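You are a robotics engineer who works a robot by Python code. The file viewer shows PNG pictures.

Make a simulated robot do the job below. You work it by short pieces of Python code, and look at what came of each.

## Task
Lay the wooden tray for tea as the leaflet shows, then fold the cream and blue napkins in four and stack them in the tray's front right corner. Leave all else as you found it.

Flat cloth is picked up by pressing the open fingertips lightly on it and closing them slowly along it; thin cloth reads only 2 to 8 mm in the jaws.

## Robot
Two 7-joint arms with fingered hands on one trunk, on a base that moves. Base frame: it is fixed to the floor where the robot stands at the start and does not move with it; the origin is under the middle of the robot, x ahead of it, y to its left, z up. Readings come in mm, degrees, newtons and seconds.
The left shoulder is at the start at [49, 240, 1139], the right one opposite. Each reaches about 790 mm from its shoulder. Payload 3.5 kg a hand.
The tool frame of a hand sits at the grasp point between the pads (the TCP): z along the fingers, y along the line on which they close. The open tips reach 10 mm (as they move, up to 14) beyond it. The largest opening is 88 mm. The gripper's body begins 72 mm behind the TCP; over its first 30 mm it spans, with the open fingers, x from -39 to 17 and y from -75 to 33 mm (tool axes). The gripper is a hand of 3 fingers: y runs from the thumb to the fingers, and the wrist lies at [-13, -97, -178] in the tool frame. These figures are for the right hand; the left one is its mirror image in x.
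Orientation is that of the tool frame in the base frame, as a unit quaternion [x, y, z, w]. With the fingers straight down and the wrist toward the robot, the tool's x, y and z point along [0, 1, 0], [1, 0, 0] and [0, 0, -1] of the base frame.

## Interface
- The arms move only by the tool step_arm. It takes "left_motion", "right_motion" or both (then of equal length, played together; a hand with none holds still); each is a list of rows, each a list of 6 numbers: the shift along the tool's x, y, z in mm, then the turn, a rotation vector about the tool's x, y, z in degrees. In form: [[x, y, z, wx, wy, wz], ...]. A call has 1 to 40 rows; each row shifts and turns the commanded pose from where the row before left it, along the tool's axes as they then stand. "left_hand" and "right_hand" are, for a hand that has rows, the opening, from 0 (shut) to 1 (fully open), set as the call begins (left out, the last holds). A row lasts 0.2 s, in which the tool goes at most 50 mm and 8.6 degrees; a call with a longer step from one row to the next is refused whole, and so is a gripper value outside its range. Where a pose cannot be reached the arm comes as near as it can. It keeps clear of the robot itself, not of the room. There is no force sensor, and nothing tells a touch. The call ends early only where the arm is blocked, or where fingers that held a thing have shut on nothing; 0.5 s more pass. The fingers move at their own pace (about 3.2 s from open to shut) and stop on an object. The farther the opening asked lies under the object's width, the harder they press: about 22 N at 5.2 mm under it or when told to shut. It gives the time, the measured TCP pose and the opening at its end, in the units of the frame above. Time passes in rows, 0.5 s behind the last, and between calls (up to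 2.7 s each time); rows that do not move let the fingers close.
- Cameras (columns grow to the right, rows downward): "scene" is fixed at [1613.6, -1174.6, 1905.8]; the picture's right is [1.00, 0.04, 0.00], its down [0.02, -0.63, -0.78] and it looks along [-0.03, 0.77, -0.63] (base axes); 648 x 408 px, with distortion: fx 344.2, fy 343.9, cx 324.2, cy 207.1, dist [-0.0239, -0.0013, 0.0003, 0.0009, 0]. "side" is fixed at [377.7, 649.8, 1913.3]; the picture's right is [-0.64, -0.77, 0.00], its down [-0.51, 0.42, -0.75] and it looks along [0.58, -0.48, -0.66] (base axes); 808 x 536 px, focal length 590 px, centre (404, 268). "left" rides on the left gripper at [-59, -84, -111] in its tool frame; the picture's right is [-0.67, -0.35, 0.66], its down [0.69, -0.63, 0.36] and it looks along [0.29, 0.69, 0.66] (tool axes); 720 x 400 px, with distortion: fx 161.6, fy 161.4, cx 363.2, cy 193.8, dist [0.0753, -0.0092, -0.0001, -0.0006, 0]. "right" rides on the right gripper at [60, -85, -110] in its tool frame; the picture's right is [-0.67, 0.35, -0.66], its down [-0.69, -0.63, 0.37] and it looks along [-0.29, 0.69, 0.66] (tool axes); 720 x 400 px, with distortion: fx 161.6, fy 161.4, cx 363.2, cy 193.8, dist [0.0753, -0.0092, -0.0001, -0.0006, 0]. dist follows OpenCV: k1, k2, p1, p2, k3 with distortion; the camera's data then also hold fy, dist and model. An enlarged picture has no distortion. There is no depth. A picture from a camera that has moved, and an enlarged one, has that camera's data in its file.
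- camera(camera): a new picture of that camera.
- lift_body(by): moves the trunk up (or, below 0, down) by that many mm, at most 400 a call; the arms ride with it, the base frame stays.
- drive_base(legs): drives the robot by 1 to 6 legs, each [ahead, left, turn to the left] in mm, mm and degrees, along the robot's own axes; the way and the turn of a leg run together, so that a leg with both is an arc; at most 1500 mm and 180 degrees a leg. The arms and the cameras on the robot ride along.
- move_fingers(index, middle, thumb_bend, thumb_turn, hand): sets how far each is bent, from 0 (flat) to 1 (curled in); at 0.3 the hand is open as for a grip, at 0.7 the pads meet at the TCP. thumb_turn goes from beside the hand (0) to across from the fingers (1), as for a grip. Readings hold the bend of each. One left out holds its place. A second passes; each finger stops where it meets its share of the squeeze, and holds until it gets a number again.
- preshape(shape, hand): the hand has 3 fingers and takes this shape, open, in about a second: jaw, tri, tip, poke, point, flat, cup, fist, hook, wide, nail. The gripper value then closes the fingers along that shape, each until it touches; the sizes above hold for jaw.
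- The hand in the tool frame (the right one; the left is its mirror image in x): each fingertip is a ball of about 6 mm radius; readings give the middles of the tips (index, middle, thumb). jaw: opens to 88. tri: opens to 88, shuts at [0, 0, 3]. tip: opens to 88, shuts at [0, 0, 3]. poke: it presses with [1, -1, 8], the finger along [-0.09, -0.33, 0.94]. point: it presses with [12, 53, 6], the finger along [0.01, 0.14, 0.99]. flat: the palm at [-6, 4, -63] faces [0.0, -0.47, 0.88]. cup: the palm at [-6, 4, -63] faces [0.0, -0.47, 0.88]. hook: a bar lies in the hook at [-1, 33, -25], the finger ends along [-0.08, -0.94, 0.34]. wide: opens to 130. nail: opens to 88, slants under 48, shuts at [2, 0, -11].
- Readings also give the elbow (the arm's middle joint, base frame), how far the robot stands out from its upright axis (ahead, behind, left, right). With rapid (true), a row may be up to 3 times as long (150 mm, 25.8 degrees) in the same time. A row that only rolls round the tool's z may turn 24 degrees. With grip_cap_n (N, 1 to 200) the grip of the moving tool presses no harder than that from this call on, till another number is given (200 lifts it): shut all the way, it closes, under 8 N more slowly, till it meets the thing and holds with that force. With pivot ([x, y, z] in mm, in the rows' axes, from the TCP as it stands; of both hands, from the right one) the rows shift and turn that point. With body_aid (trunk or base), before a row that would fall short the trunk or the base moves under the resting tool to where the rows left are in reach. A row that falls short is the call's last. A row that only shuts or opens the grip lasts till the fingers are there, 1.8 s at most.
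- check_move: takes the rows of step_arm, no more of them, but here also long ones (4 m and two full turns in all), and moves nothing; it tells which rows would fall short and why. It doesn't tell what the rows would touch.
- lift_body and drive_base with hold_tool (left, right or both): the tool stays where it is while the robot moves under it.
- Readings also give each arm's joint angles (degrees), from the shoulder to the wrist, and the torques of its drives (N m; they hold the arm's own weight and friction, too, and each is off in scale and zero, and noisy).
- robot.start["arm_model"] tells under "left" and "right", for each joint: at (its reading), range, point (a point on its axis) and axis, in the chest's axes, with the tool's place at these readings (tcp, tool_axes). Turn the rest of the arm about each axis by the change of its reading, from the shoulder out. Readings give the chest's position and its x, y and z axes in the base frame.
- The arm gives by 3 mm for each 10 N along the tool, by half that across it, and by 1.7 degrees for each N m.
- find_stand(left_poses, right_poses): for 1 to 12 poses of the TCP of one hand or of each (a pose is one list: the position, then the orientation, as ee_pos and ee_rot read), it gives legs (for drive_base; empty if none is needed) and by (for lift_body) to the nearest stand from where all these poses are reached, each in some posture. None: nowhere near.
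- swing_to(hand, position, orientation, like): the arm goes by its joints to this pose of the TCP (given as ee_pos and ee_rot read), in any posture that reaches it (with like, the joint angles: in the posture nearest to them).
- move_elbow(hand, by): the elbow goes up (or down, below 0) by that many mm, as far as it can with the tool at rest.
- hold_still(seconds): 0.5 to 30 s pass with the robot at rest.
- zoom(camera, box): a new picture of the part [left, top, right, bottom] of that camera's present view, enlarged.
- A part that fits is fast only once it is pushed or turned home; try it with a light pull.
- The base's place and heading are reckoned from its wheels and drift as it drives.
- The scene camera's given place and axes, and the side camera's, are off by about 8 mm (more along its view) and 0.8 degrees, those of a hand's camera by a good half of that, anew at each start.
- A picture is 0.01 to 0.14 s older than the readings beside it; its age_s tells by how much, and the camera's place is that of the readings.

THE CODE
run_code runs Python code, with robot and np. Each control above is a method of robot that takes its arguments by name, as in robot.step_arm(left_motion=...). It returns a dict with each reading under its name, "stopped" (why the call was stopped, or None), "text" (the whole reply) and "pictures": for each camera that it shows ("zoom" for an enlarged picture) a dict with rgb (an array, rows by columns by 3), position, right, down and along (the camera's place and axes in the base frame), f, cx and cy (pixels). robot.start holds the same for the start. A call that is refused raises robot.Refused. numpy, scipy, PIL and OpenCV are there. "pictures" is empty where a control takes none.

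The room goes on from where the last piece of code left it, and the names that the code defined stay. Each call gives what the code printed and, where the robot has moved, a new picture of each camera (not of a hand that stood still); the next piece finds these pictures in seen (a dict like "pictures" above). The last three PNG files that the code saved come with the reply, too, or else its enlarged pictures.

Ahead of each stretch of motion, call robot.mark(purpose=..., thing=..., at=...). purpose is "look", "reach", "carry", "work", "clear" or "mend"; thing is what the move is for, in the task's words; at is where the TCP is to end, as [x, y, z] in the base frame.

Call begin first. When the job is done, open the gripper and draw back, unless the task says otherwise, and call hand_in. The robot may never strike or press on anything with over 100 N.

Request:
begin()

```text
The code runs in /workdir/runs/start0.
t: 0.0
left_ee_pos: [379.9, 355.1, 1004.1]
left_ee_rot: [0.707, 0.707, 0.0, 0.0]
left_grip_width: 87.7
left_shape: jaw
left_bend: [0.3, 0.3, 0.3, 0.97]
left_fingertips: [[-4.3, 48.7, 2.2], [9.6, 50.1, 2.3], [-0.2, -49.7, 1.1]]
left_joint angles: [-15.8, 90.8, 33.3, 137.4, 95.2, -81.4, 70.9]
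left_joint torques: [2.94, 6.39, 4.32, -0.16, -0.12, 0.02, 0.03]
left_elbow: [55.0, 542.0, 1155.0]
right_ee_pos: [465.7, 38.1, 1066.2]
right_ee_rot: [0.707, 0.707, -0.001, -0.001]
right_grip_width: 87.7
right_shape: jaw
right_bend: [0.3, 0.3, 0.3, 0.97]
right_fingertips: [[5.1, 48.3, 2.6], [-8.8, 50.8, 3.5], [0.4, -49.6, 1.3]]
right_joint angles: [124.4, 37.4, -89.4, 107.0, -129.4, 93.1, -108.7]
right_joint torques: [10.78, 3.87, 5.26, -3.14, -0.47, -0.09, 0.01]
right_elbow: [340.0, -256.0, 1308.0]
trunk travel left (down, up): [-219.0, 235.0]
robot x, y, heading: [-1.5, -1.7, 0.1]
stands out: [530.0, 230.0, 610.0, 310.0]
chest position: [17.1, 1.8, 1142.1]
chest axes: [[0.9888, -0.0002, -0.149], [0.0, 1.0, -0.0016], [0.149, 0.0016, 0.9888]]
at 0 s; pictures: scene, right, left, side
```

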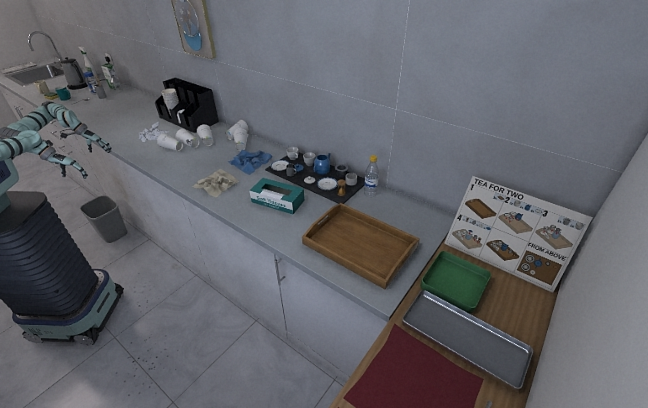

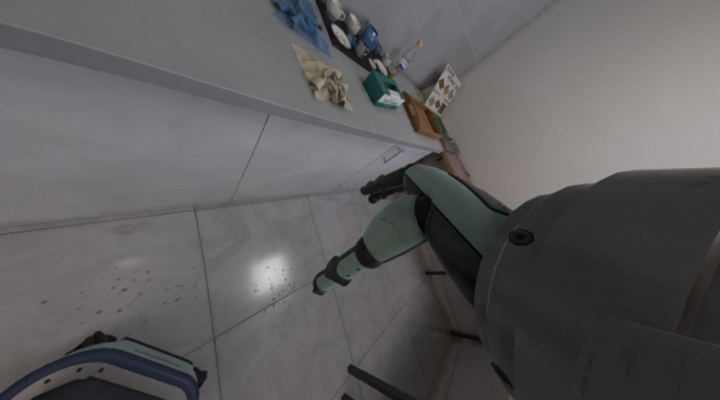

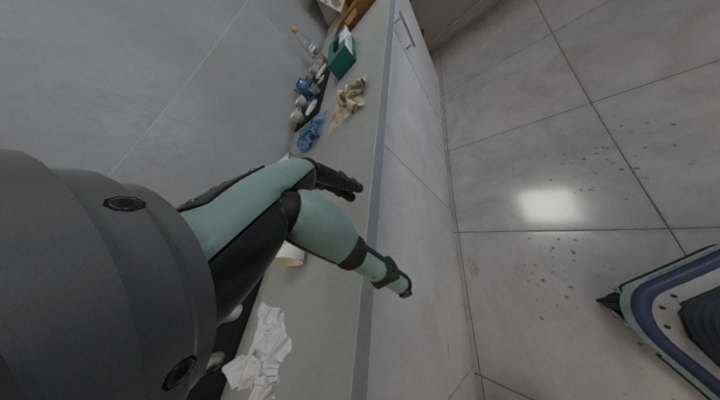

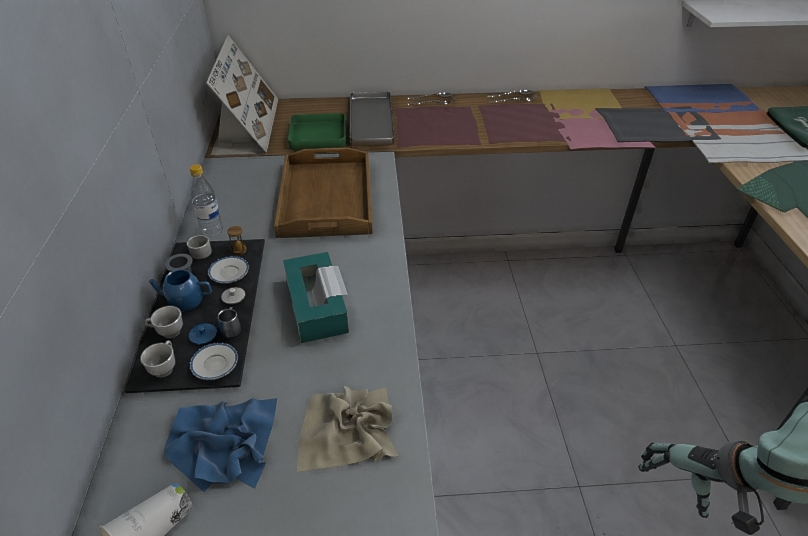

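```python
from PIL import Image
import cv2, json
def sv(p,name):
    Image.fromarray(p['rgb']).save(name)
r=robot.zoom(camera='scene',box=[440,168,600,298]); p=r['pictures']['zoom']; print(p['rgb'].shape,{k:v for k,v in p.items() if k!='rgb'}); sv(p,'a.png')
r=robot.zoom(camera='scene',box=[255,135,395,225]); sv(r['pictures']['zoom'],'b.png')
r=robot.zoom(camera='side',box=[110,210,300,400]); sv(r['pictures']['zoom'],'c.png')
print(robot.start.keys())
print(robot.start['arm_model'])
```

```text
(411, 648, 3) {'position': array([ 1613.6, -1174.6,  1905.8]), 'right': array([0.9993, 0.0365, 0.    ]), 'down': array([ 0.0231, -0.6316, -0.775 ]), 'along': array([-0.0283,  0.7745, -0.632 ]), 'f': 1068.4, 'cx': -291.0, 'cy': 123.6, 'age_s': 0.035}
dict_keys(['stopped', 'text', 't', 'left_ee_pos', 'left_ee_rot', 'left_grip_width', 'left_shape', 'left_bend', 'left_fingertips', 'left_joint angles', 'left_joint torques', 'left_elbow', 'right_ee_pos', 'right_ee_rot', 'right_grip_width', 'right_shape', 'right_bend', 'right_fingertips', 'right_joint angles', 'right_joint torques', 'right_elbow', 'trunk travel left (down, up)', 'robot x, y, heading', 'stands out', 'chest position', 'chest axes', 'pictures', 'arm_model'])
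{'left': {'at': [-15.81, 90.84, 33.32, 137.42, 95.23, -81.44, 70.95], 'range': [[-66.0, 170.0], [-23.0, 147.0], [-147.0, 147.0], [2.0, 144.0], [-164.0, 164.0], [-164.0, 164.0], [-172.0, 172.0]], 'point': [[37.0, 171.2, 1.1], [31.5, 238.4, 2.0], [24.6, 328.4, 4.3], [35.7, 540.4, 19.0], [118.1, 498.1, 43.9], [253.6, 364.0, 81.6], [293.0, 364.1, 43.2]], 'axis': [[0.001, -0.9549, -0.297], [0.9628, 0.0812, -0.2578], [0.077, -0.9967, -0.0262], [0.3125, 0.0491, -0.9487], [-0.6973, 0.69, -0.194], [-0.9297, -0.2814, -0.2376], [-0.7157, -0.0027, 0.6985]], 'slides': [False, False, False, False, False, False, False], 'tcp': [376.3, 351.9, -79.6], 'tool_axes': [[0.0003, 1.0, 0.0041], [0.9885, -0.0009, 0.1512], [0.1512, 0.004, -0.9885]]}, 'right': {'at': [124.39, 37.41, -89.35, 107.02, -129.36, 93.15, -108.72], 'range': [[-66.0, 170.0], [-23.0, 147.0], [-147.0, 147.0], [2.0, 144.0], [-164.0, 164.0], [-164.0, 164.0], [-172.0, 172.0]], 'point': [[37.0, -174.8, 0.6], [53.4, -233.0, 30.3], [123.2, -248.8, 85.5], [294.2, -257.9, 211.8], [321.6, -166.2, 204.6], [329.4, 21.6, 155.1], [368.7, 21.7, 116.6]], 'axis': [[-0.0005, -0.9558, 0.294], [0.5669, -0.2425, -0.7873], [0.7728, -0.1743, 0.6102], [-0.5701, 0.2317, 0.7882], [0.0403, 0.9662, -0.2548], [-0.2161, 0.28, -0.9354], [0.7148, 0.002, -0.6993]], 'slides': [False, False, False, False, False, False, False], 'tcp': [451.9, 34.7, -6.1], 'tool_axes': [[-0.0005, 1.0, 0.0024], [0.9887, 0.0001, 0.1501], [0.1501, 0.0025, -0.9887]]}}
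at 0 s; pictures: a.png, b.png, c.png
```

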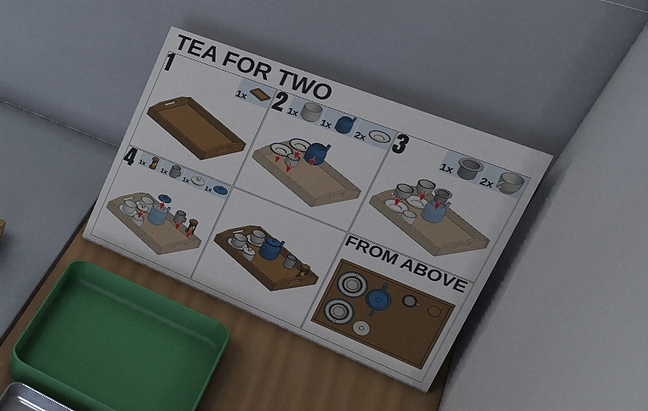

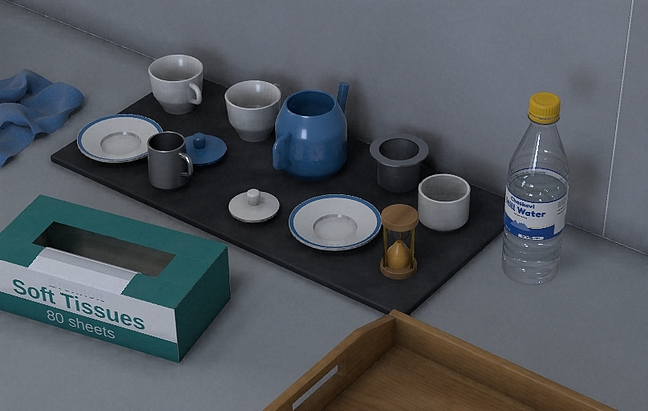

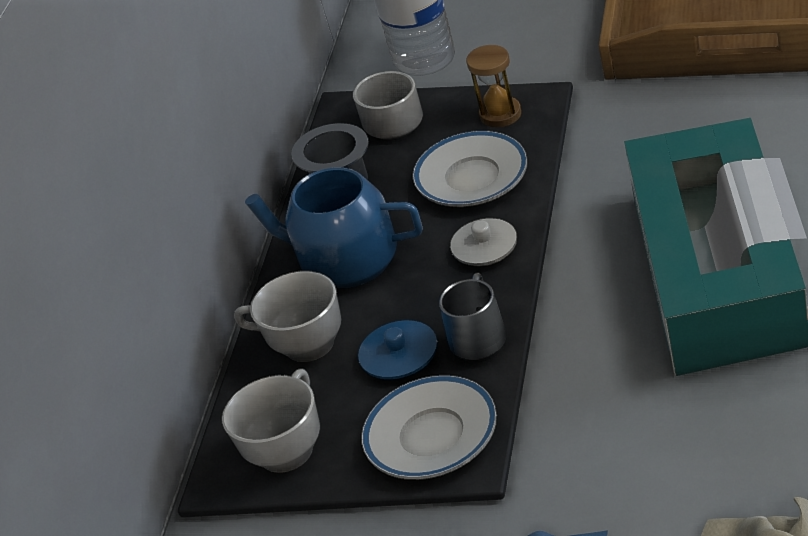

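```python
def zoom(cam,box,name=None,up=1):
    r=robot.zoom(camera=cam,box=[float(b) for b in box]); p=r['pictures']['zoom']
    if name:
        im=Image.fromarray(p['rgb'])
        if up!=1: im=im.resize((int(im.width*up),int(im.height*up)),Image.LANCZOS)
        im.save(name)
    return p
z1=zoom('scene',[505,238,575,294],'a.png',1.6)
z2=zoom('scene',[490,188,590,258],'b.png',1.6)
z3=zoom('scene',[444,206,534,272],'c.png',1.6)
```

```text
at 0 s; pictures: a.png, b.png, c.png
```

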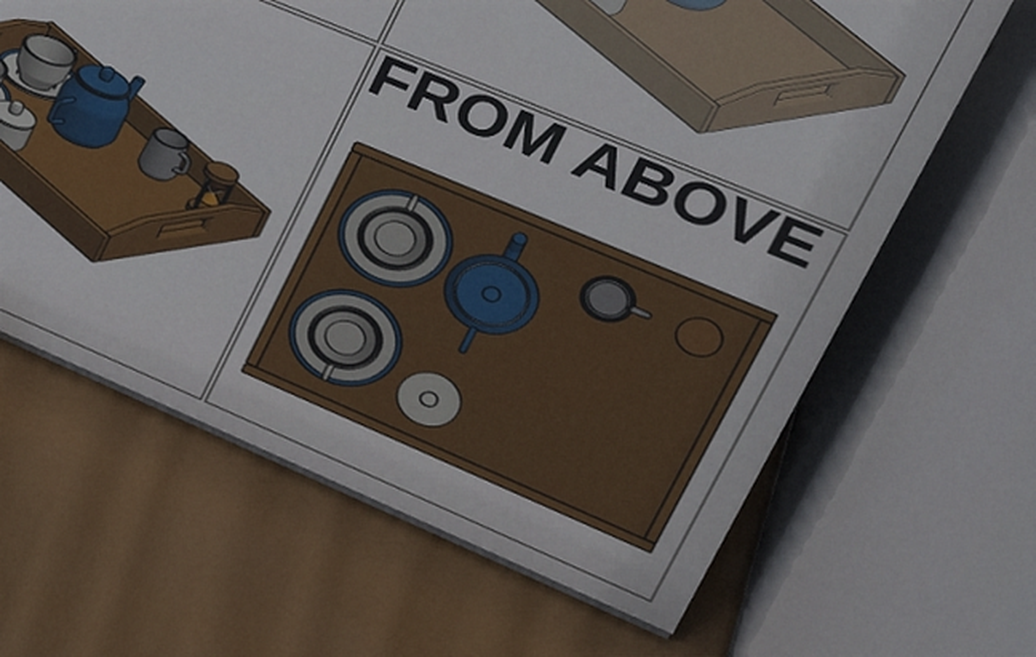

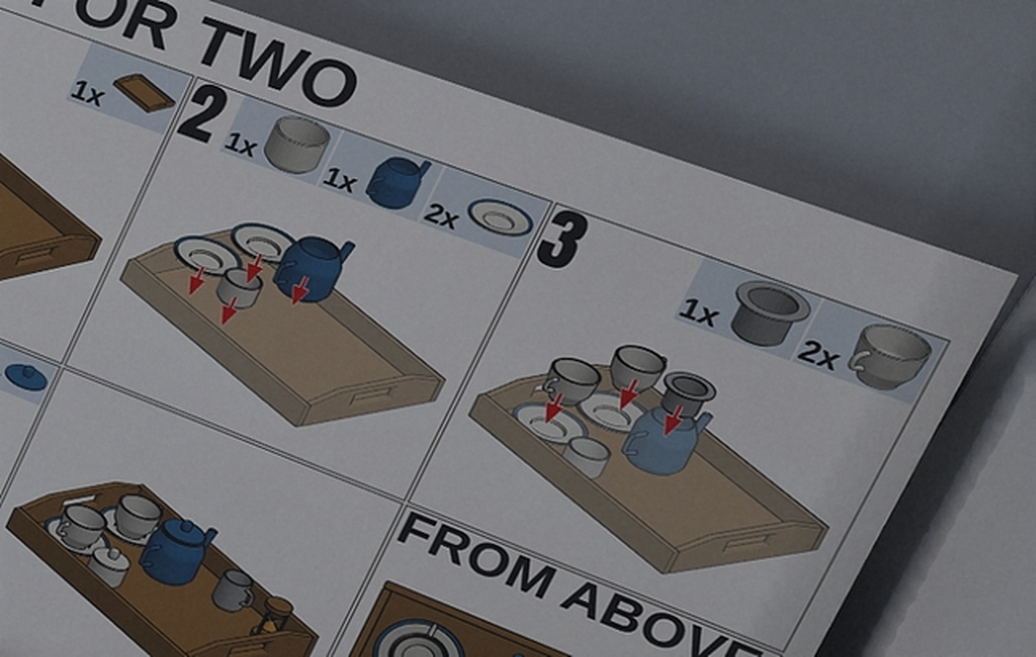

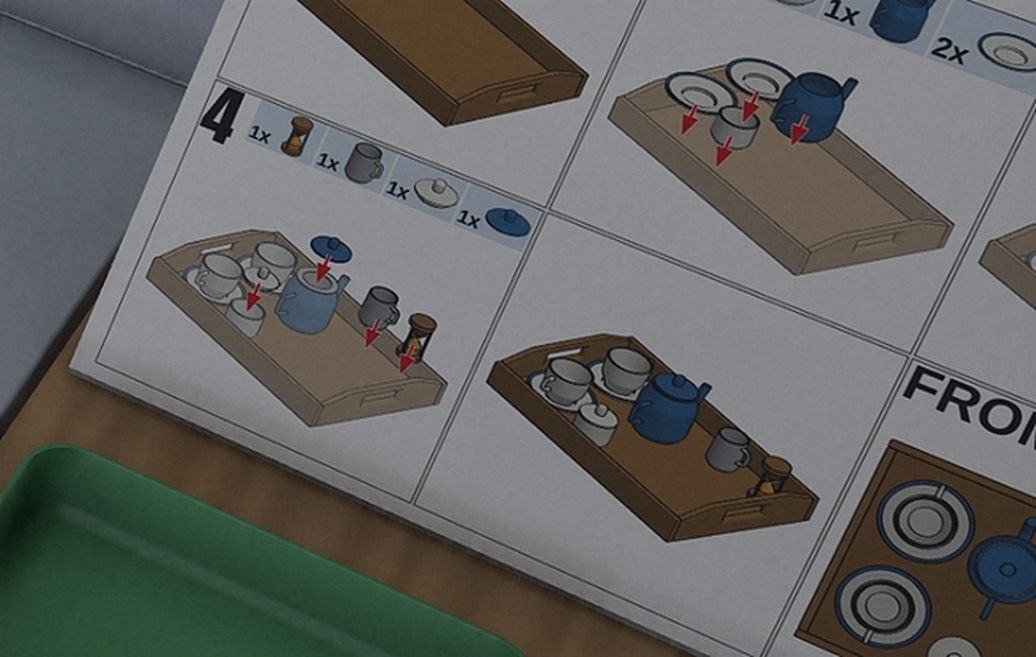

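```python
def ray(p,u,v):
    f=p['f']; fy=p.get('fy',f)
    x=(u-p['cx'])/f; y=(v-p['cy'])/fy
    if p.get('dist') is not None:
        K=np.array([[f,0,p['cx']],[0,fy,p['cy']],[0,0,1.]])
        x,y=cv2.undistortPointsIter(np.array([[[u,v]]],float),K,np.array(p['dist'],float),None,None,(3,100,1e-9))[0,0]
    d=x*np.array(p['right'])+y*np.array(p['down'])+np.array(p['along'])
    return np.array(p['position'],float),d/np.linalg.norm(d)
def onz(p,u,v,z):
    o,d=ray(p,u,v); return o+d*(z-o[2])/d[2]
def tri(*obs):
    A=np.zeros((3,3));b=np.zeros(3);rs=[]
    for p,u,v in obs:
        o,d=ray(p,u,v); M=np.eye(3)-np.outer(d,d); A+=M;b+=M@o; rs.append((o,M))
    X=np.linalg.solve(A,b)
    return X,[round(float(np.linalg.norm(M@(X-o))),1) for o,M in rs]
def proj(p,X):
    X=np.atleast_2d(np.array(X,float))-np.array(p['position'])
    x=X@np.array(p['right']);y=X@np.array(p['down']);z=X@np.array(p['along'])
    x=x/z;y=y/z
    if p.get('dist') is not None:
        k1,k2,p1,p2,k3=p['dist']; r2=x*x+y*y; c=1+k1*r2+k2*r2**2+k3*r2**3
        x,y=x*c+2*p1*x*y+p2*(r2+2*x*x), y*c+p1*(r2+2*y*y)+2*p2*x*y
    return np.stack([p['cx']+p['f']*x,p['cy']+p.get('fy',p['f'])*y],-1)
np.set_printoptions(precision=1,suppress=True,linewidth=160)
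for k,p in robot.start['pictures'].items(): print(k,{a:b for a,b in p.items() if a!='rgb'})
tS=zoom('scene',[295,198,427,292],'a.png',2)
tD=zoom('side',[250,135,410,245],'b.png',1.6)
nD=zoom('side',[150,350,420,530],'c.png',1.6)
```

```text
scene {'position': array([ 1613.6, -1174.6,  1905.8]), 'right': array([1., 0., 0.]), 'down': array([ 0. , -0.6, -0.8]), 'along': array([-0. ,  0.8, -0.6]), 'f': 344.2, 'cx': 324.2, 'cy': 207.1, 'fy': 343.9, 'dist': array([-0., -0.,  0.,  0.,  0.]), 'model': 'radial', 'age_s': 0.035}
right {'position': array([ 380.8,   96.6, 1177.3]), 'right': array([ 0.4, -0.7,  0.7]), 'down': array([-0.6, -0.7, -0.4]), 'along': array([ 0.7, -0.3, -0.7]), 'f': 161.6, 'cx': 363.2, 'cy': 193.8, 'fy': 161.4, 'dist': array([ 0.1, -0. , -0. , -0. ,  0. ]), 'model': 'radial', 'age_s': 0.038}
left {'position': array([ 295.6,  296.7, 1115.1]), 'right': array([-0.3, -0.7, -0.7]), 'down': array([-0.6,  0.7, -0.4]), 'along': array([ 0.7,  0.3, -0.7]), 'f': 161.6, 'cx': 363.2, 'cy': 193.8, 'fy': 161.4, 'dist': array([ 0.1, -0. , -0. , -0. ,  0. ]), 'model': 'radial', 'age_s': 0.042}
side {'position': array([ 377.7,  649.8, 1913.3]), 'right': array([-0.6, -0.8,  0. ]), 'down': array([-0.5,  0.4, -0.8]), 'along': array([ 0.6, -0.5, -0.7]), 'f': 590.0, 'cx': 404.0, 'cy': 268.0, 'age_s': 0.022}
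at 0 s; pictures: a.png, b.png, c.png
```

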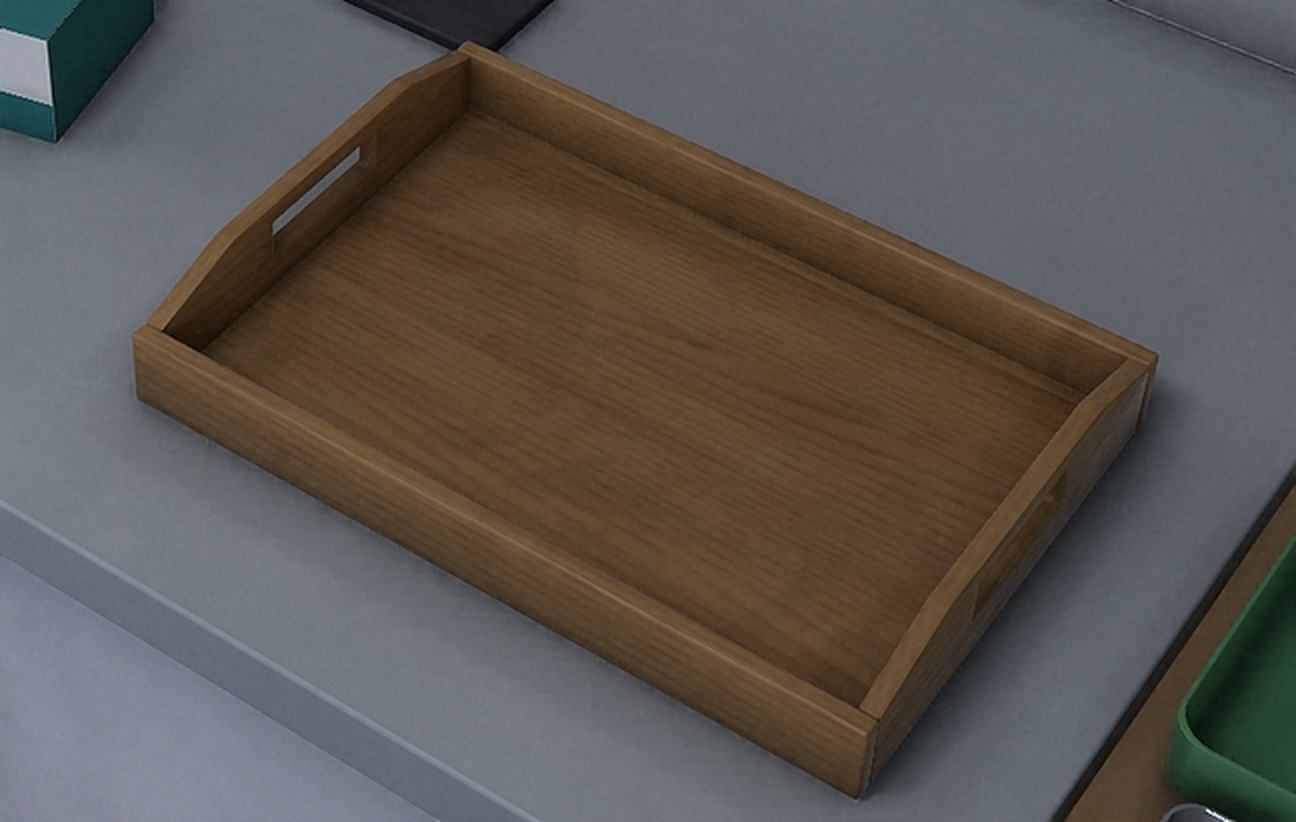

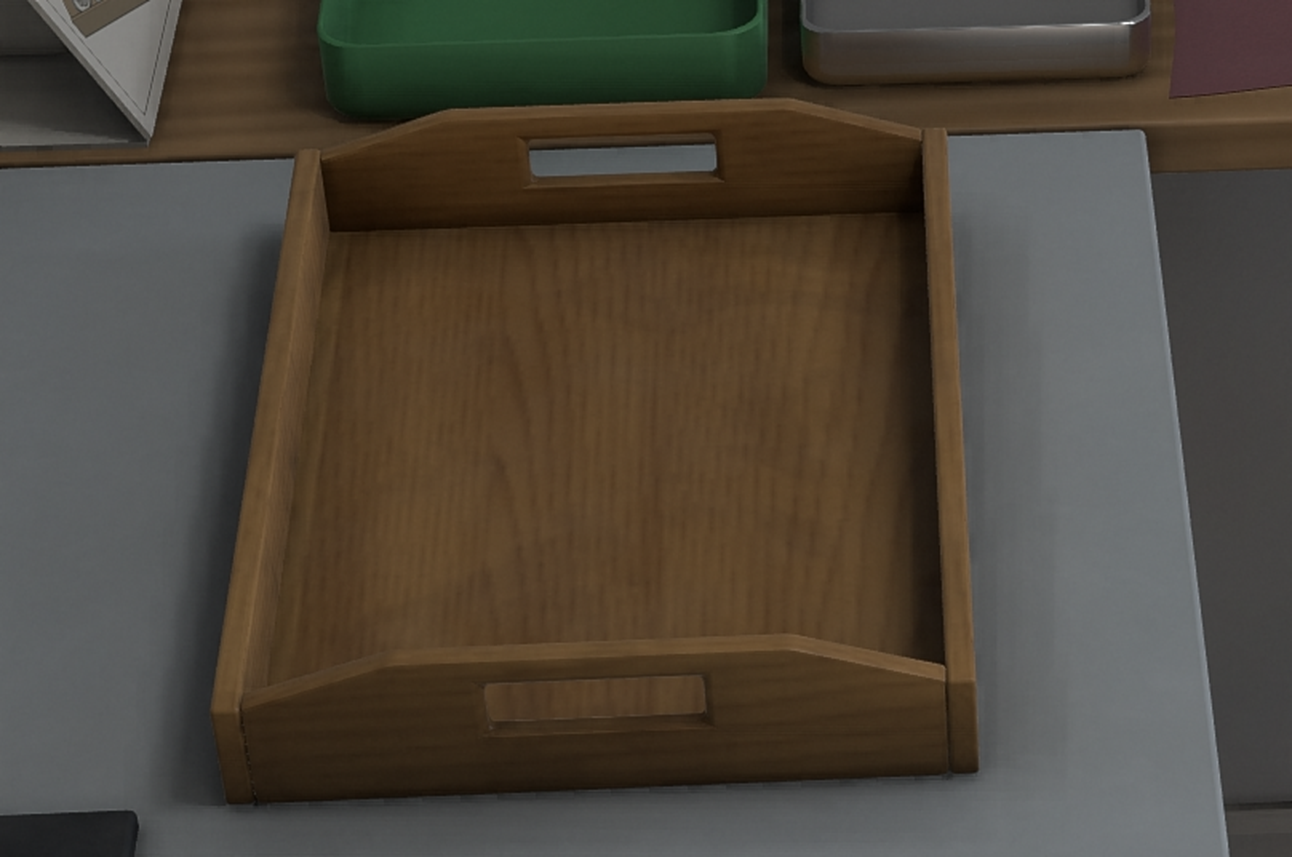

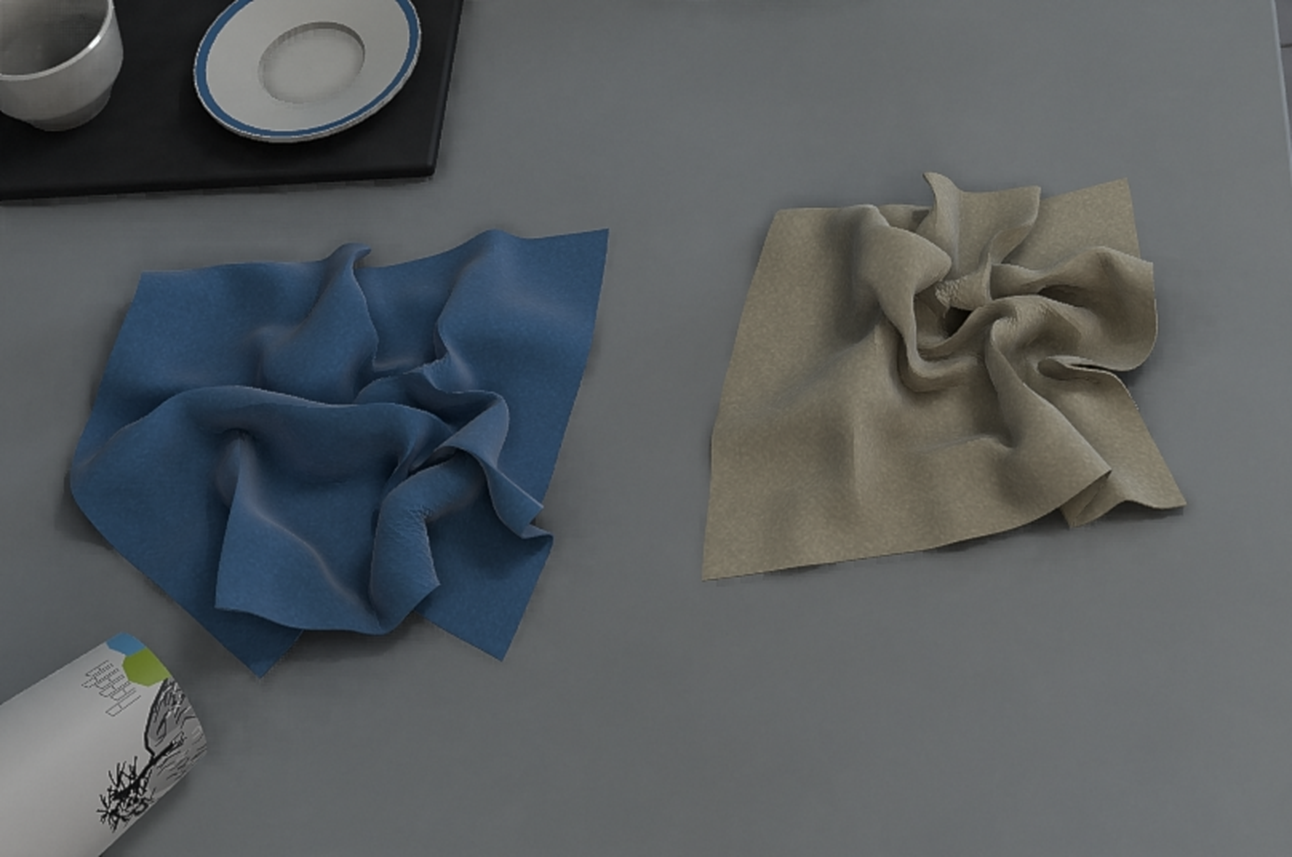

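```python
S=lambda u,v:(tS,u/2,v/2); D=lambda u,v:(tD,u/1.6,v/1.6)
for n,a,b in [('FLt',(135,332),(976,682)),('FLb',(137,398),(978,771)),('BLt',(468,41),(211,712)),('BRt',(1159,355),(299,151)),('FRt',(866,737),(946,128))]:
    print(n,tri(S(*a),D(*b)))
nS=zoom('scene',[180,140,290,210],'a.png',2)
oS=zoom('scene',[258,138,378,213],'b.png',2)
oD=zoom('side',[115,215,275,400],'c.png',1.6)
```

```text
FLt (array([1481.8, -144.1,  903.4]), [3.1, 3.1])
FLb (array([1482.1, -144.9,  860.8]), [1.7, 1.7])
BLt (array([1641.4,   82.2,  906.2]), [2.8, 2.8])
BRt (array([1966.1, -148.8,  907.7]), [4.8, 4.8])
FRt (array([1806.4, -375.6,  904.7]), [3.2, 3.2])
at 0 s; pictures: a.png, b.png, c.png
```

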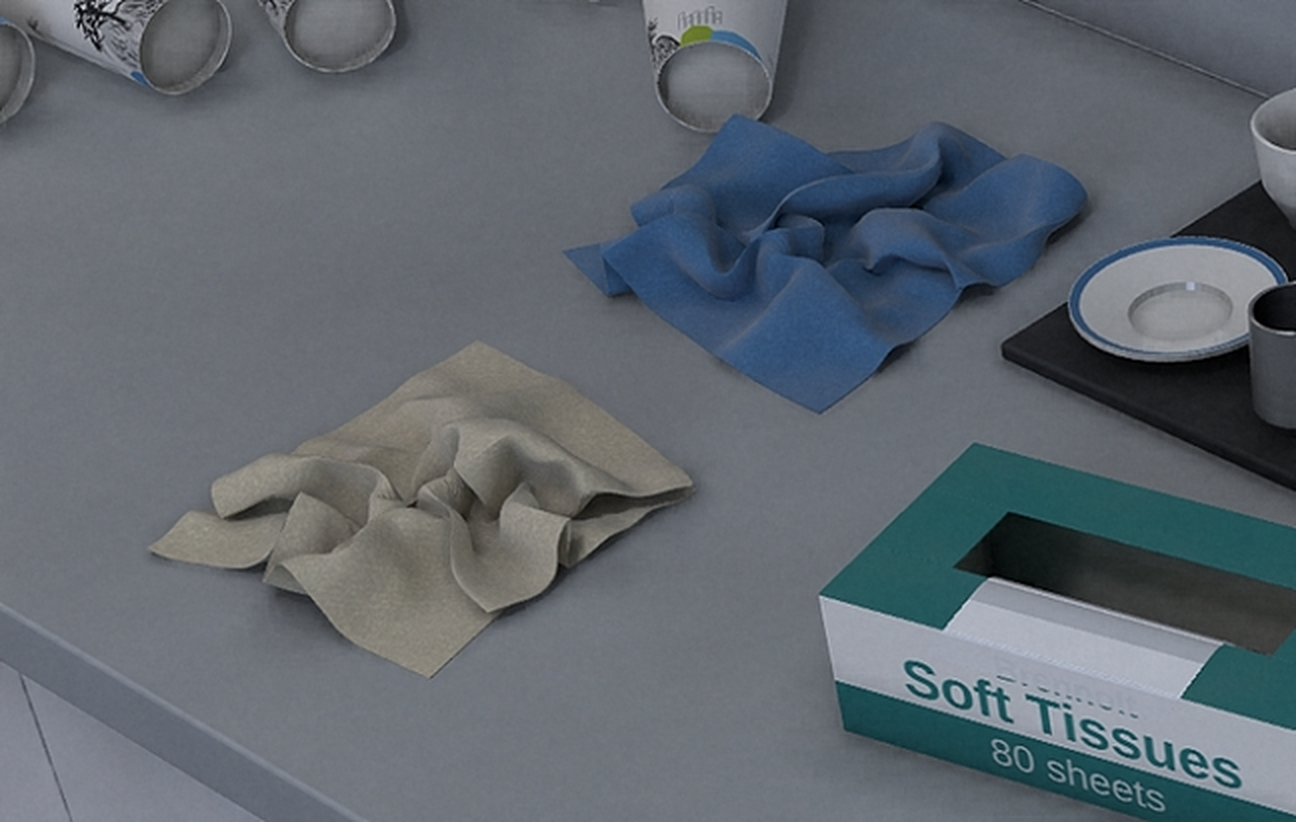

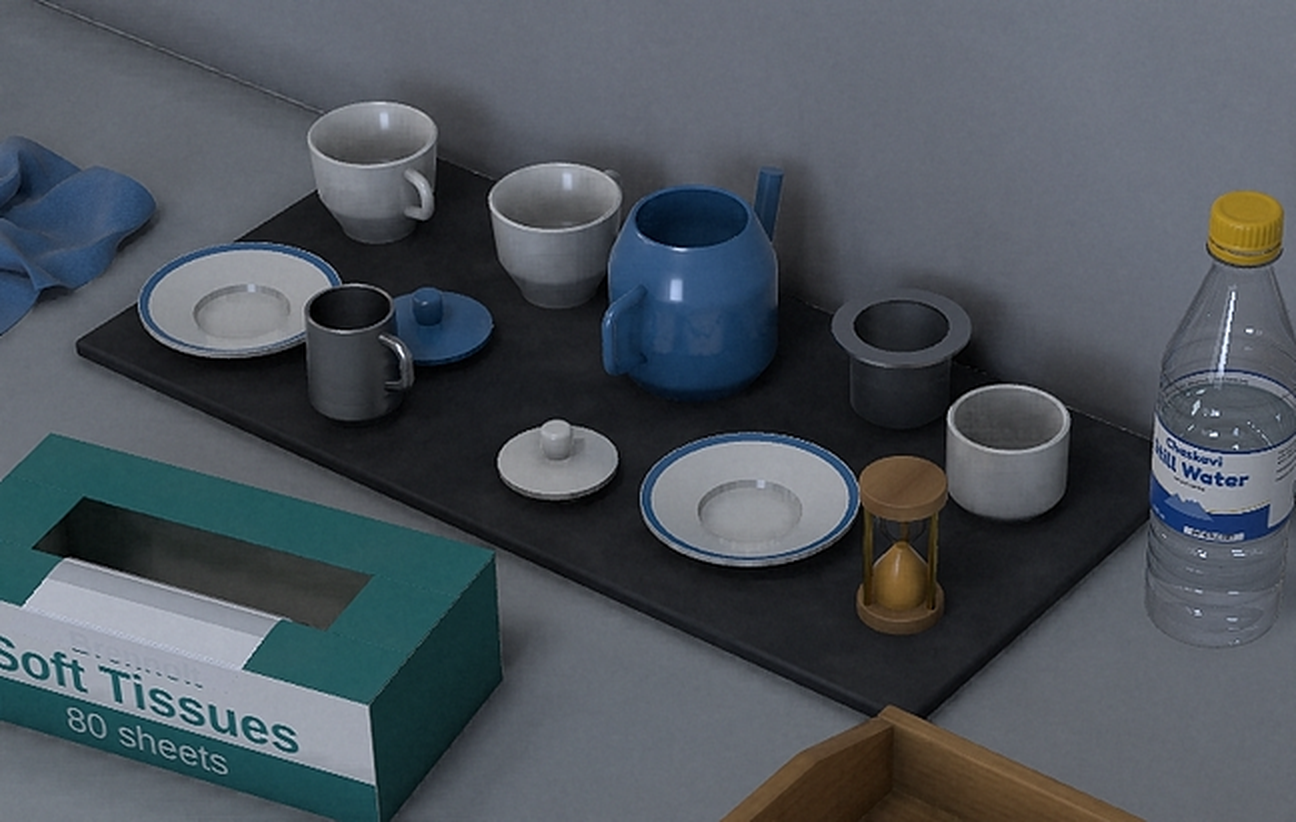

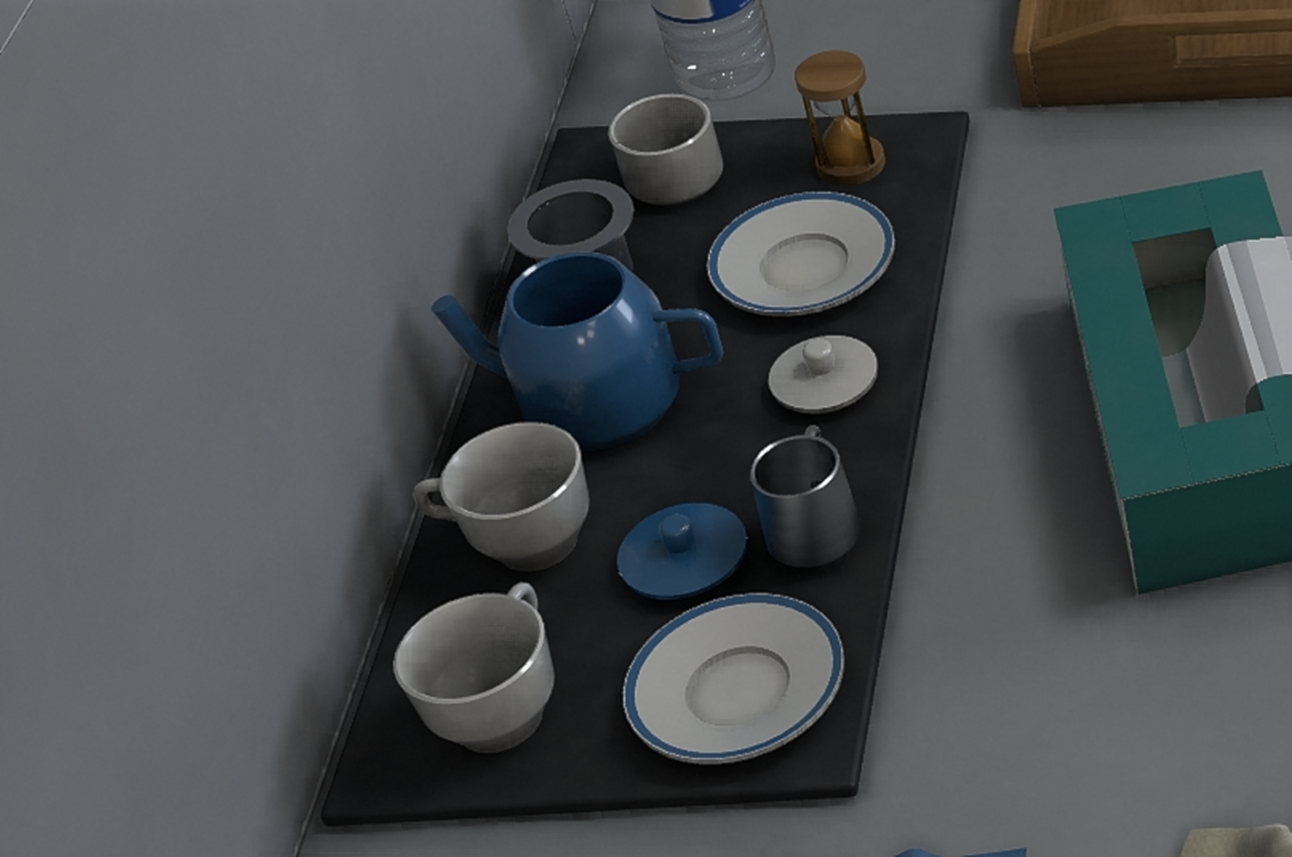

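```python
from scipy.optimize import least_squares
from scipy.spatial.transform import Rotation as Rot
def s2(p,u,v,k=2): return (p,u/k,v/k)
def d2(p,u,v,k=1.6): return (p,u/k,v/k)
C={'FLt':(s2(tS,135,332),d2(tD,976,682)),'FLb':(s2(tS,137,398),d2(tD,978,771)),'BLt':(s2(tS,468,41),d2(tD,211,712)),'BRt':(s2(tS,1159,355),d2(tD,299,151)),'FRt':(s2(tS,866,737),d2(tD,946,128)),
'mat':(s2(oS,76,345),d2(oD,857,792)),
'c1':(s2(nS,478,341),d2(nD,702,579)),'c2':(s2(nS,149,548),d2(nD,1186,505)),'c3':(s2(nS,430,678),d2(nD,1127,179)),
'b1':(s2(nS,820,413),d2(nD,608,229)),'b2':(s2(nS,564,250),d2(nD,503,660)),'b3':(s2(nS,735,114),d2(nD,260,679)),
't1':(s2(oS,51,433),d2(oD,1123,499)),'t2':(s2(oS,496,552),d2(oD,1055,209)),'t3':(s2(oS,371,704),d2(oD,1261,170))}
for k,v in C.items(): print(k,tri(*v))
hS=zoom('scene',[0,90,130,190],'a.png',2)
hD=zoom('side',[620,400,808,536],'b.png',1.6)
```

```text
FLt (array([1481.8, -144.1,  903.4]), [3.1, 3.1])
FLb (array([1482.1, -144.9,  860.8]), [1.7, 1.7])
BLt (array([1641.4,   82.2,  906.2]), [2.8, 2.8])
BRt (array([1966.1, -148.8,  907.7]), [4.8, 4.8])
FRt (array([1806.4, -375.6,  904.7]), [3.2, 3.2])
mat (array([1227.6,  413. ,  867.8]), [1.5, 1.5])
c1 (array([975.1, 424.5, 860. ]), [1.1, 1.1])
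c2 (array([874.9, 251.1, 860.3]), [1.2, 1.2])
c3 (array([1024.5,  165. ,  857.6]), [0.6, 0.6])
b1 (array([1151.1,  366. ,  861.5]), [0.0, 0.0])
b2 (array([995.5, 504.9, 861.2]), [0.4, 0.4])
b3 (array([1052.8,  590.8,  879.6]), [13.9, 13.9])
t1 (array([1252.8,  240.9,  931.9]), [0.9, 0.9])
t2 (array([1466.4,  152.6,  932.8]), [1.9, 1.9])
t3 (array([1422.6,   44.8,  931.4]), [1.5, 1.5])
at 0 s; pictures: a.png, b.png
```

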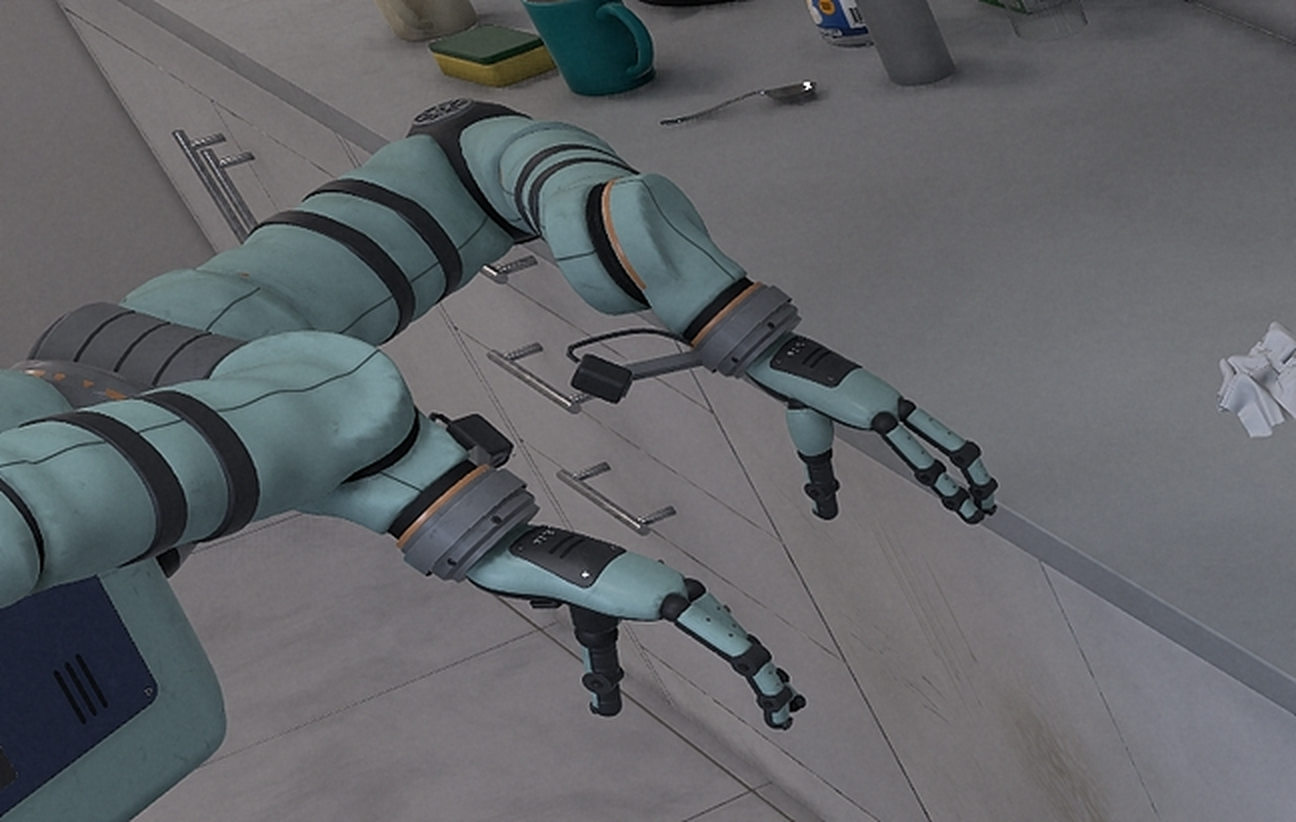

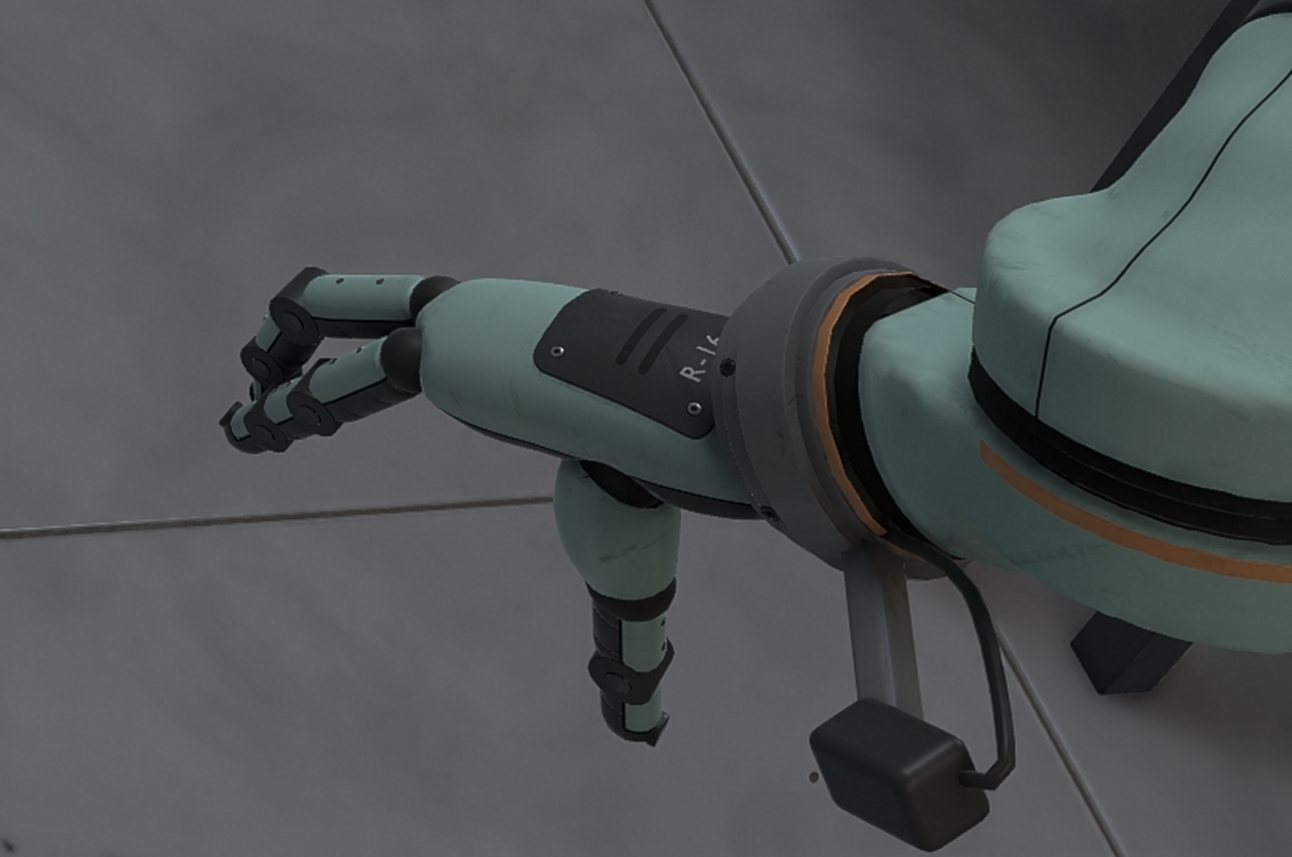

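```python
def Rq(q): return Rot.from_quat(q).as_matrix()
st=robot.start
def tips(r,h):
    return np.array(r[h+'_ee_pos'])+np.array(r[h+'_fingertips'])@Rq(r[h+'_ee_rot']).T
def corr(p,c):
    q=dict(p); R=Rot.from_rotvec(np.radians(c[3:6])).as_matrix()
    q['position']=np.array(p['position'])+c[:3]
    for k in('right','down','along'): q[k]=R@np.array(p[k])
    return q
tr=tips(st,'right'); tl=tips(st,'left')
for n,p,k,T in[('S',hS,2,tr),('Sl',hS,2,tl),('D',hD,1.6,tr)]: print(n,proj(p,T)*k)
anch=[('S',s2(hS,606,703),tr[2]),('S',s2(hS,826,507),tl[2]),('S',s2(hS,779,716),tr[1]),('D',d2(hD,634,722),tr[2]),('D',d2(hD,243,430),tr[0])]
names=[k for k in C if k!='b3']
def res(x):
    cs,cd=x[:6],x[6:12]; X=dict(zip(names,x[12:].reshape(-1,3))); r=[]
    r+=list(cs[:3]/6)+list(cs[3:]/0.5)+list(cd[:3]/6)+list(cd[3:]/0.5)
    for k in names:
        for (p,u,v),c in zip(C[k],(cs,cd)):
            q=corr(p,c); dist=np.linalg.norm(X[k]-q['position'])
            r+=list((proj(q,X[k])[0]-[u,v])/p['f']*dist/0.7)
    for w,(p,u,v),T in anch:
        q=corr(p,cs if w=='S' else cd); r+=list((proj(q,T)[0]-[u,v])/p['f']*np.linalg.norm(T-q['position'])/2)
    for g,s in[(['FLt','BLt','BRt','FRt'],0.7),(['t1','t2','t3'],0.7),(['FLb','c1','c2','c3','b1','b2'],1.5)]:
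        z=np.array([X[k][2] for k in g]); r+=list((z-z.mean())/s)
    return np.array(r)
x0=np.r_[np.zeros(12),np.concatenate([tri(*C[k])[0] for k in names])]
so=least_squares(res,x0); print(so.cost,so.x[:12].round(2).tolist())
CS,CD=so.x[:6],so.x[6:12]; XP=dict(zip(names,so.x[12:].reshape(-1,3)))
for k in XP: print(k,XP[k])
e1=XP['FRt']-XP['FLt']+XP['BRt']-XP['BLt']; e2=XP['BLt']-XP['FLt']+XP['BRt']-XP['FRt']
print(np.linalg.norm(e1)/2,np.linalg.norm(e2)/2,np.degrees(np.arctan2(e1[1],e1[0])),np.degrees(np.arctan2(e2[1],e2[0])))
```

```text
S [[794.7 701.4]
 [785.2 717.1]
 [614.4 700.2]]
Sl [[980.5 514.5]
 [993.7 504. ]
 [835.9 507.1]]
D [[266.3 434.1]
 [288.2 396.9]
 [644.3 712.1]]
10.213885084063664 [-0.21, 0.41, -3.69, -0.35, 0.47, -0.4, -0.61, -3.75, 2.31, 0.07, 0.15, 0.06]
FLt [1482.2 -149.6  897.1]
FLb [1482.3 -150.3  854. ]
BLt [1643.8   76.5  897.2]
BRt [1967.9 -154.9  897.4]
FRt [1806.  -381.4  897.1]
mat [1230.8  409.1  858.6]
c1 [977.3 421.3 852.5]
c2 [875.9 247.7 854.8]
c3 [1025.4  160.8  852.2]
b1 [1153.6  362.   853.3]
b2 [998.2 502.1 852.7]
t1 [1255.5  236.1  924.3]
t2 [1469.   147.2  924.5]
t3 [1424.4   39.3  924.3]
398.22131140876985 278.17689975806354 -35.56253386852049 54.45667614281384
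at 0 s; pictures: none, as the robot has not moved
```

```python
TH=np.radians(-35.55); O=np.array([1482.2,-149.8,0])
RW=np.array([[np.cos(TH),-np.sin(TH),0],[np.sin(TH),np.cos(TH),0],[0,0,1]])
W2B=lambda w:np.array(w,float)@RW.T+O
B2W=lambda b:(np.array(b,float)-O)@RW
def camW(p,c=None):
    q=corr(p,c) if c is not None else dict(p)
    q['position']=B2W(q['position'])
    for k in('right','down','along'): q[k]=np.array(q[k])@RW
    return q
def Z(cam,box,name=None,up=1):
    p=zoom(cam,box,name,up); return camW(p,CS if cam=='scene' else CD)
oSw,oDw=camW(oS,CS),camW(oD,CD)
for k in XP: print(k,B2W(XP[k]))
ob={'cupA':((372,133),(470,648)),'cupB':((555,196),(511,470)),'pot':((691,216),(567,290)),'strainer':((901,326),(571,220)),'sugar':((1008,419),(661,124)),
'timer':((903,482),(830,71)),'sauR':((749,496),(801,251)),'sauL':((240,297),(734,676)),'jug':((350,308),(795,465)),'wknob':((556,429),(818,349)),'wlid':((557,460),(823,373)),'bknob':((427,297),(675,526)),'blid':((428,325),(682,549)),'spout':((770,171),(444,303))}
OB={}
for k,(a,b) in ob.items():
    OB[k],e=tri(s2(oSw,*a),d2(oDw,*b)); print(k,OB[k],e)
print('mat',[onz(oDw,u/1.6,v/1.6,858.6) for u,v in[(857,792),(322,820),(558,128),(968,112)]])
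tDw=camW(tD,CD); print('edge',onz(tDw,1143/1.6,130/1.6,852),onz(tDw,1224/1.6,850/1.6,852))
print('wall',onz(oDw,297/1.6,850/1.6,852),onz(oDw,590/1.6,20/1.6,852))
print('robot',B2W([0,0,0]))
def ortho(p,u0,u1,v0,v1,z,s=2):
    U,V=np.meshgrid(np.arange(u0,u1,1/s),np.arange(v1,v0,-1/s))
    uv=proj(p,np.stack([U.ravel(),V.ravel(),np.full(U.size,z)],1)).astype(np.float32).reshape(*U.shape,2)
    return cv2.remap(p['rgb'],uv[...,0],uv[...,1],cv2.INTER_CUBIC)
def grid(im,u0,u1,v0,v1,s,step=50):
    im=im.copy(); ov=im.copy()
    for u in np.arange(np.ceil(u0/step)*step,u1,step):
        x=int(round((u-u0)*s)); cv2.line(ov,(x,0),(x,im.shape[0]),(255,255,0),1)
    for v in np.arange(np.ceil(v0/step)*step,v1,step):
        y=int(round((v1-v)*s)); cv2.line(ov,(0,y),(im.shape[1],y),(255,255,0),1)
    im=cv2.addWeighted(ov,.3,im,.7,0)
    for u in np.arange(np.ceil(u0/step)*step,u1,step): cv2.putText(im,str(int(u)),(int((u-u0)*s)+2,12),0,.4,(255,255,0),1)
    for v in np.arange(np.ceil(v0/step)*step,v1,step): cv2.putText(im,str(int(v)),(2,int((v1-v)*s)-2),0,.4,(255,255,0),1)
    return im
pS=Z('scene',[110,70,450,300]); pD=camW(st['pictures']['side'],CD)
Image.fromarray(grid(ortho(pS,-1400,550,-150,600,852,.8),-1400,550,-150,600,.8,100)).save('a.png')
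Image.fromarray(grid(ortho(pD,-1400,550,-150,600,852,.8),-1400,550,-150,600,.8,100)).save('b.png')
```

```text
FLt [ -0.1   0.1 897.1]
FLb [  0.4  -0.4 854. ]
BLt [ -0.1 278.1 897.2]
BRt [398.1 278.2 897.4]
FRt [398.1  -0.2 897.1]
mat [-529.5  308.5  858.6]
c1 [-742.9  171.1  852.5]
c2 [-724.4  -29.1  854.8]
c3 [-552.2  -12.9  852.2]
b1 [-564.9  225.4  853.3]
b2 [-772.8  249.   852.7]
t1 [-408.8  182.2  924.3]
t2 [-183.4  234.   924.5]
t3 [-156.9  120.3  924.3]
cupA [-478.3  485.5  917.7] [0.0, 0.0]
cupB [-360.9  493.   918. ] [0.0, 0.0]
pot [-261.5  478.3  949.6] [0.4, 0.4]
strainer [-156.6  508.5  910.2] [0.1, 0.1]
sugar [-71.2 474.8 909. ] [0.1, 0.1]
timer [-61.1 373.3 935. ] [0.3, 0.3]
sauR [-157.   386.1  879.3] [0.6, 0.6]
sauL [-470.7  371.5  878.3] [0.3, 0.3]
jug [-371.4  348.7  921.6] [0.5, 0.5]
wknob [-253.5  360.4  891.9] [0.1, 0.1]
wlid [-253.8  360.8  873.8] [0.4, 0.4]
bknob [-380.3  413.5  891.1] [0.4, 0.4]
blid [-380.8  413.5  874.3] [0.5, 0.5]
spout [-261.3  543.   944.2] [0.5, 0.5]
mat [array([-529.8,  308.1,  858.6]), array([-528.6,  558. ,  858.6]), array([ -6. , 561. , 858.6]), array([ -7.6, 310.9, 858.6])]
edge [468.8 -88.8 852. ] [-49.6 -88.8 852. ]
wall [-540.3  568.3  852. ] [115.  568.2 852. ]
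robot [-1293.   -739.9     0. ]
at 0 s; pictures: a.png, b.png
```

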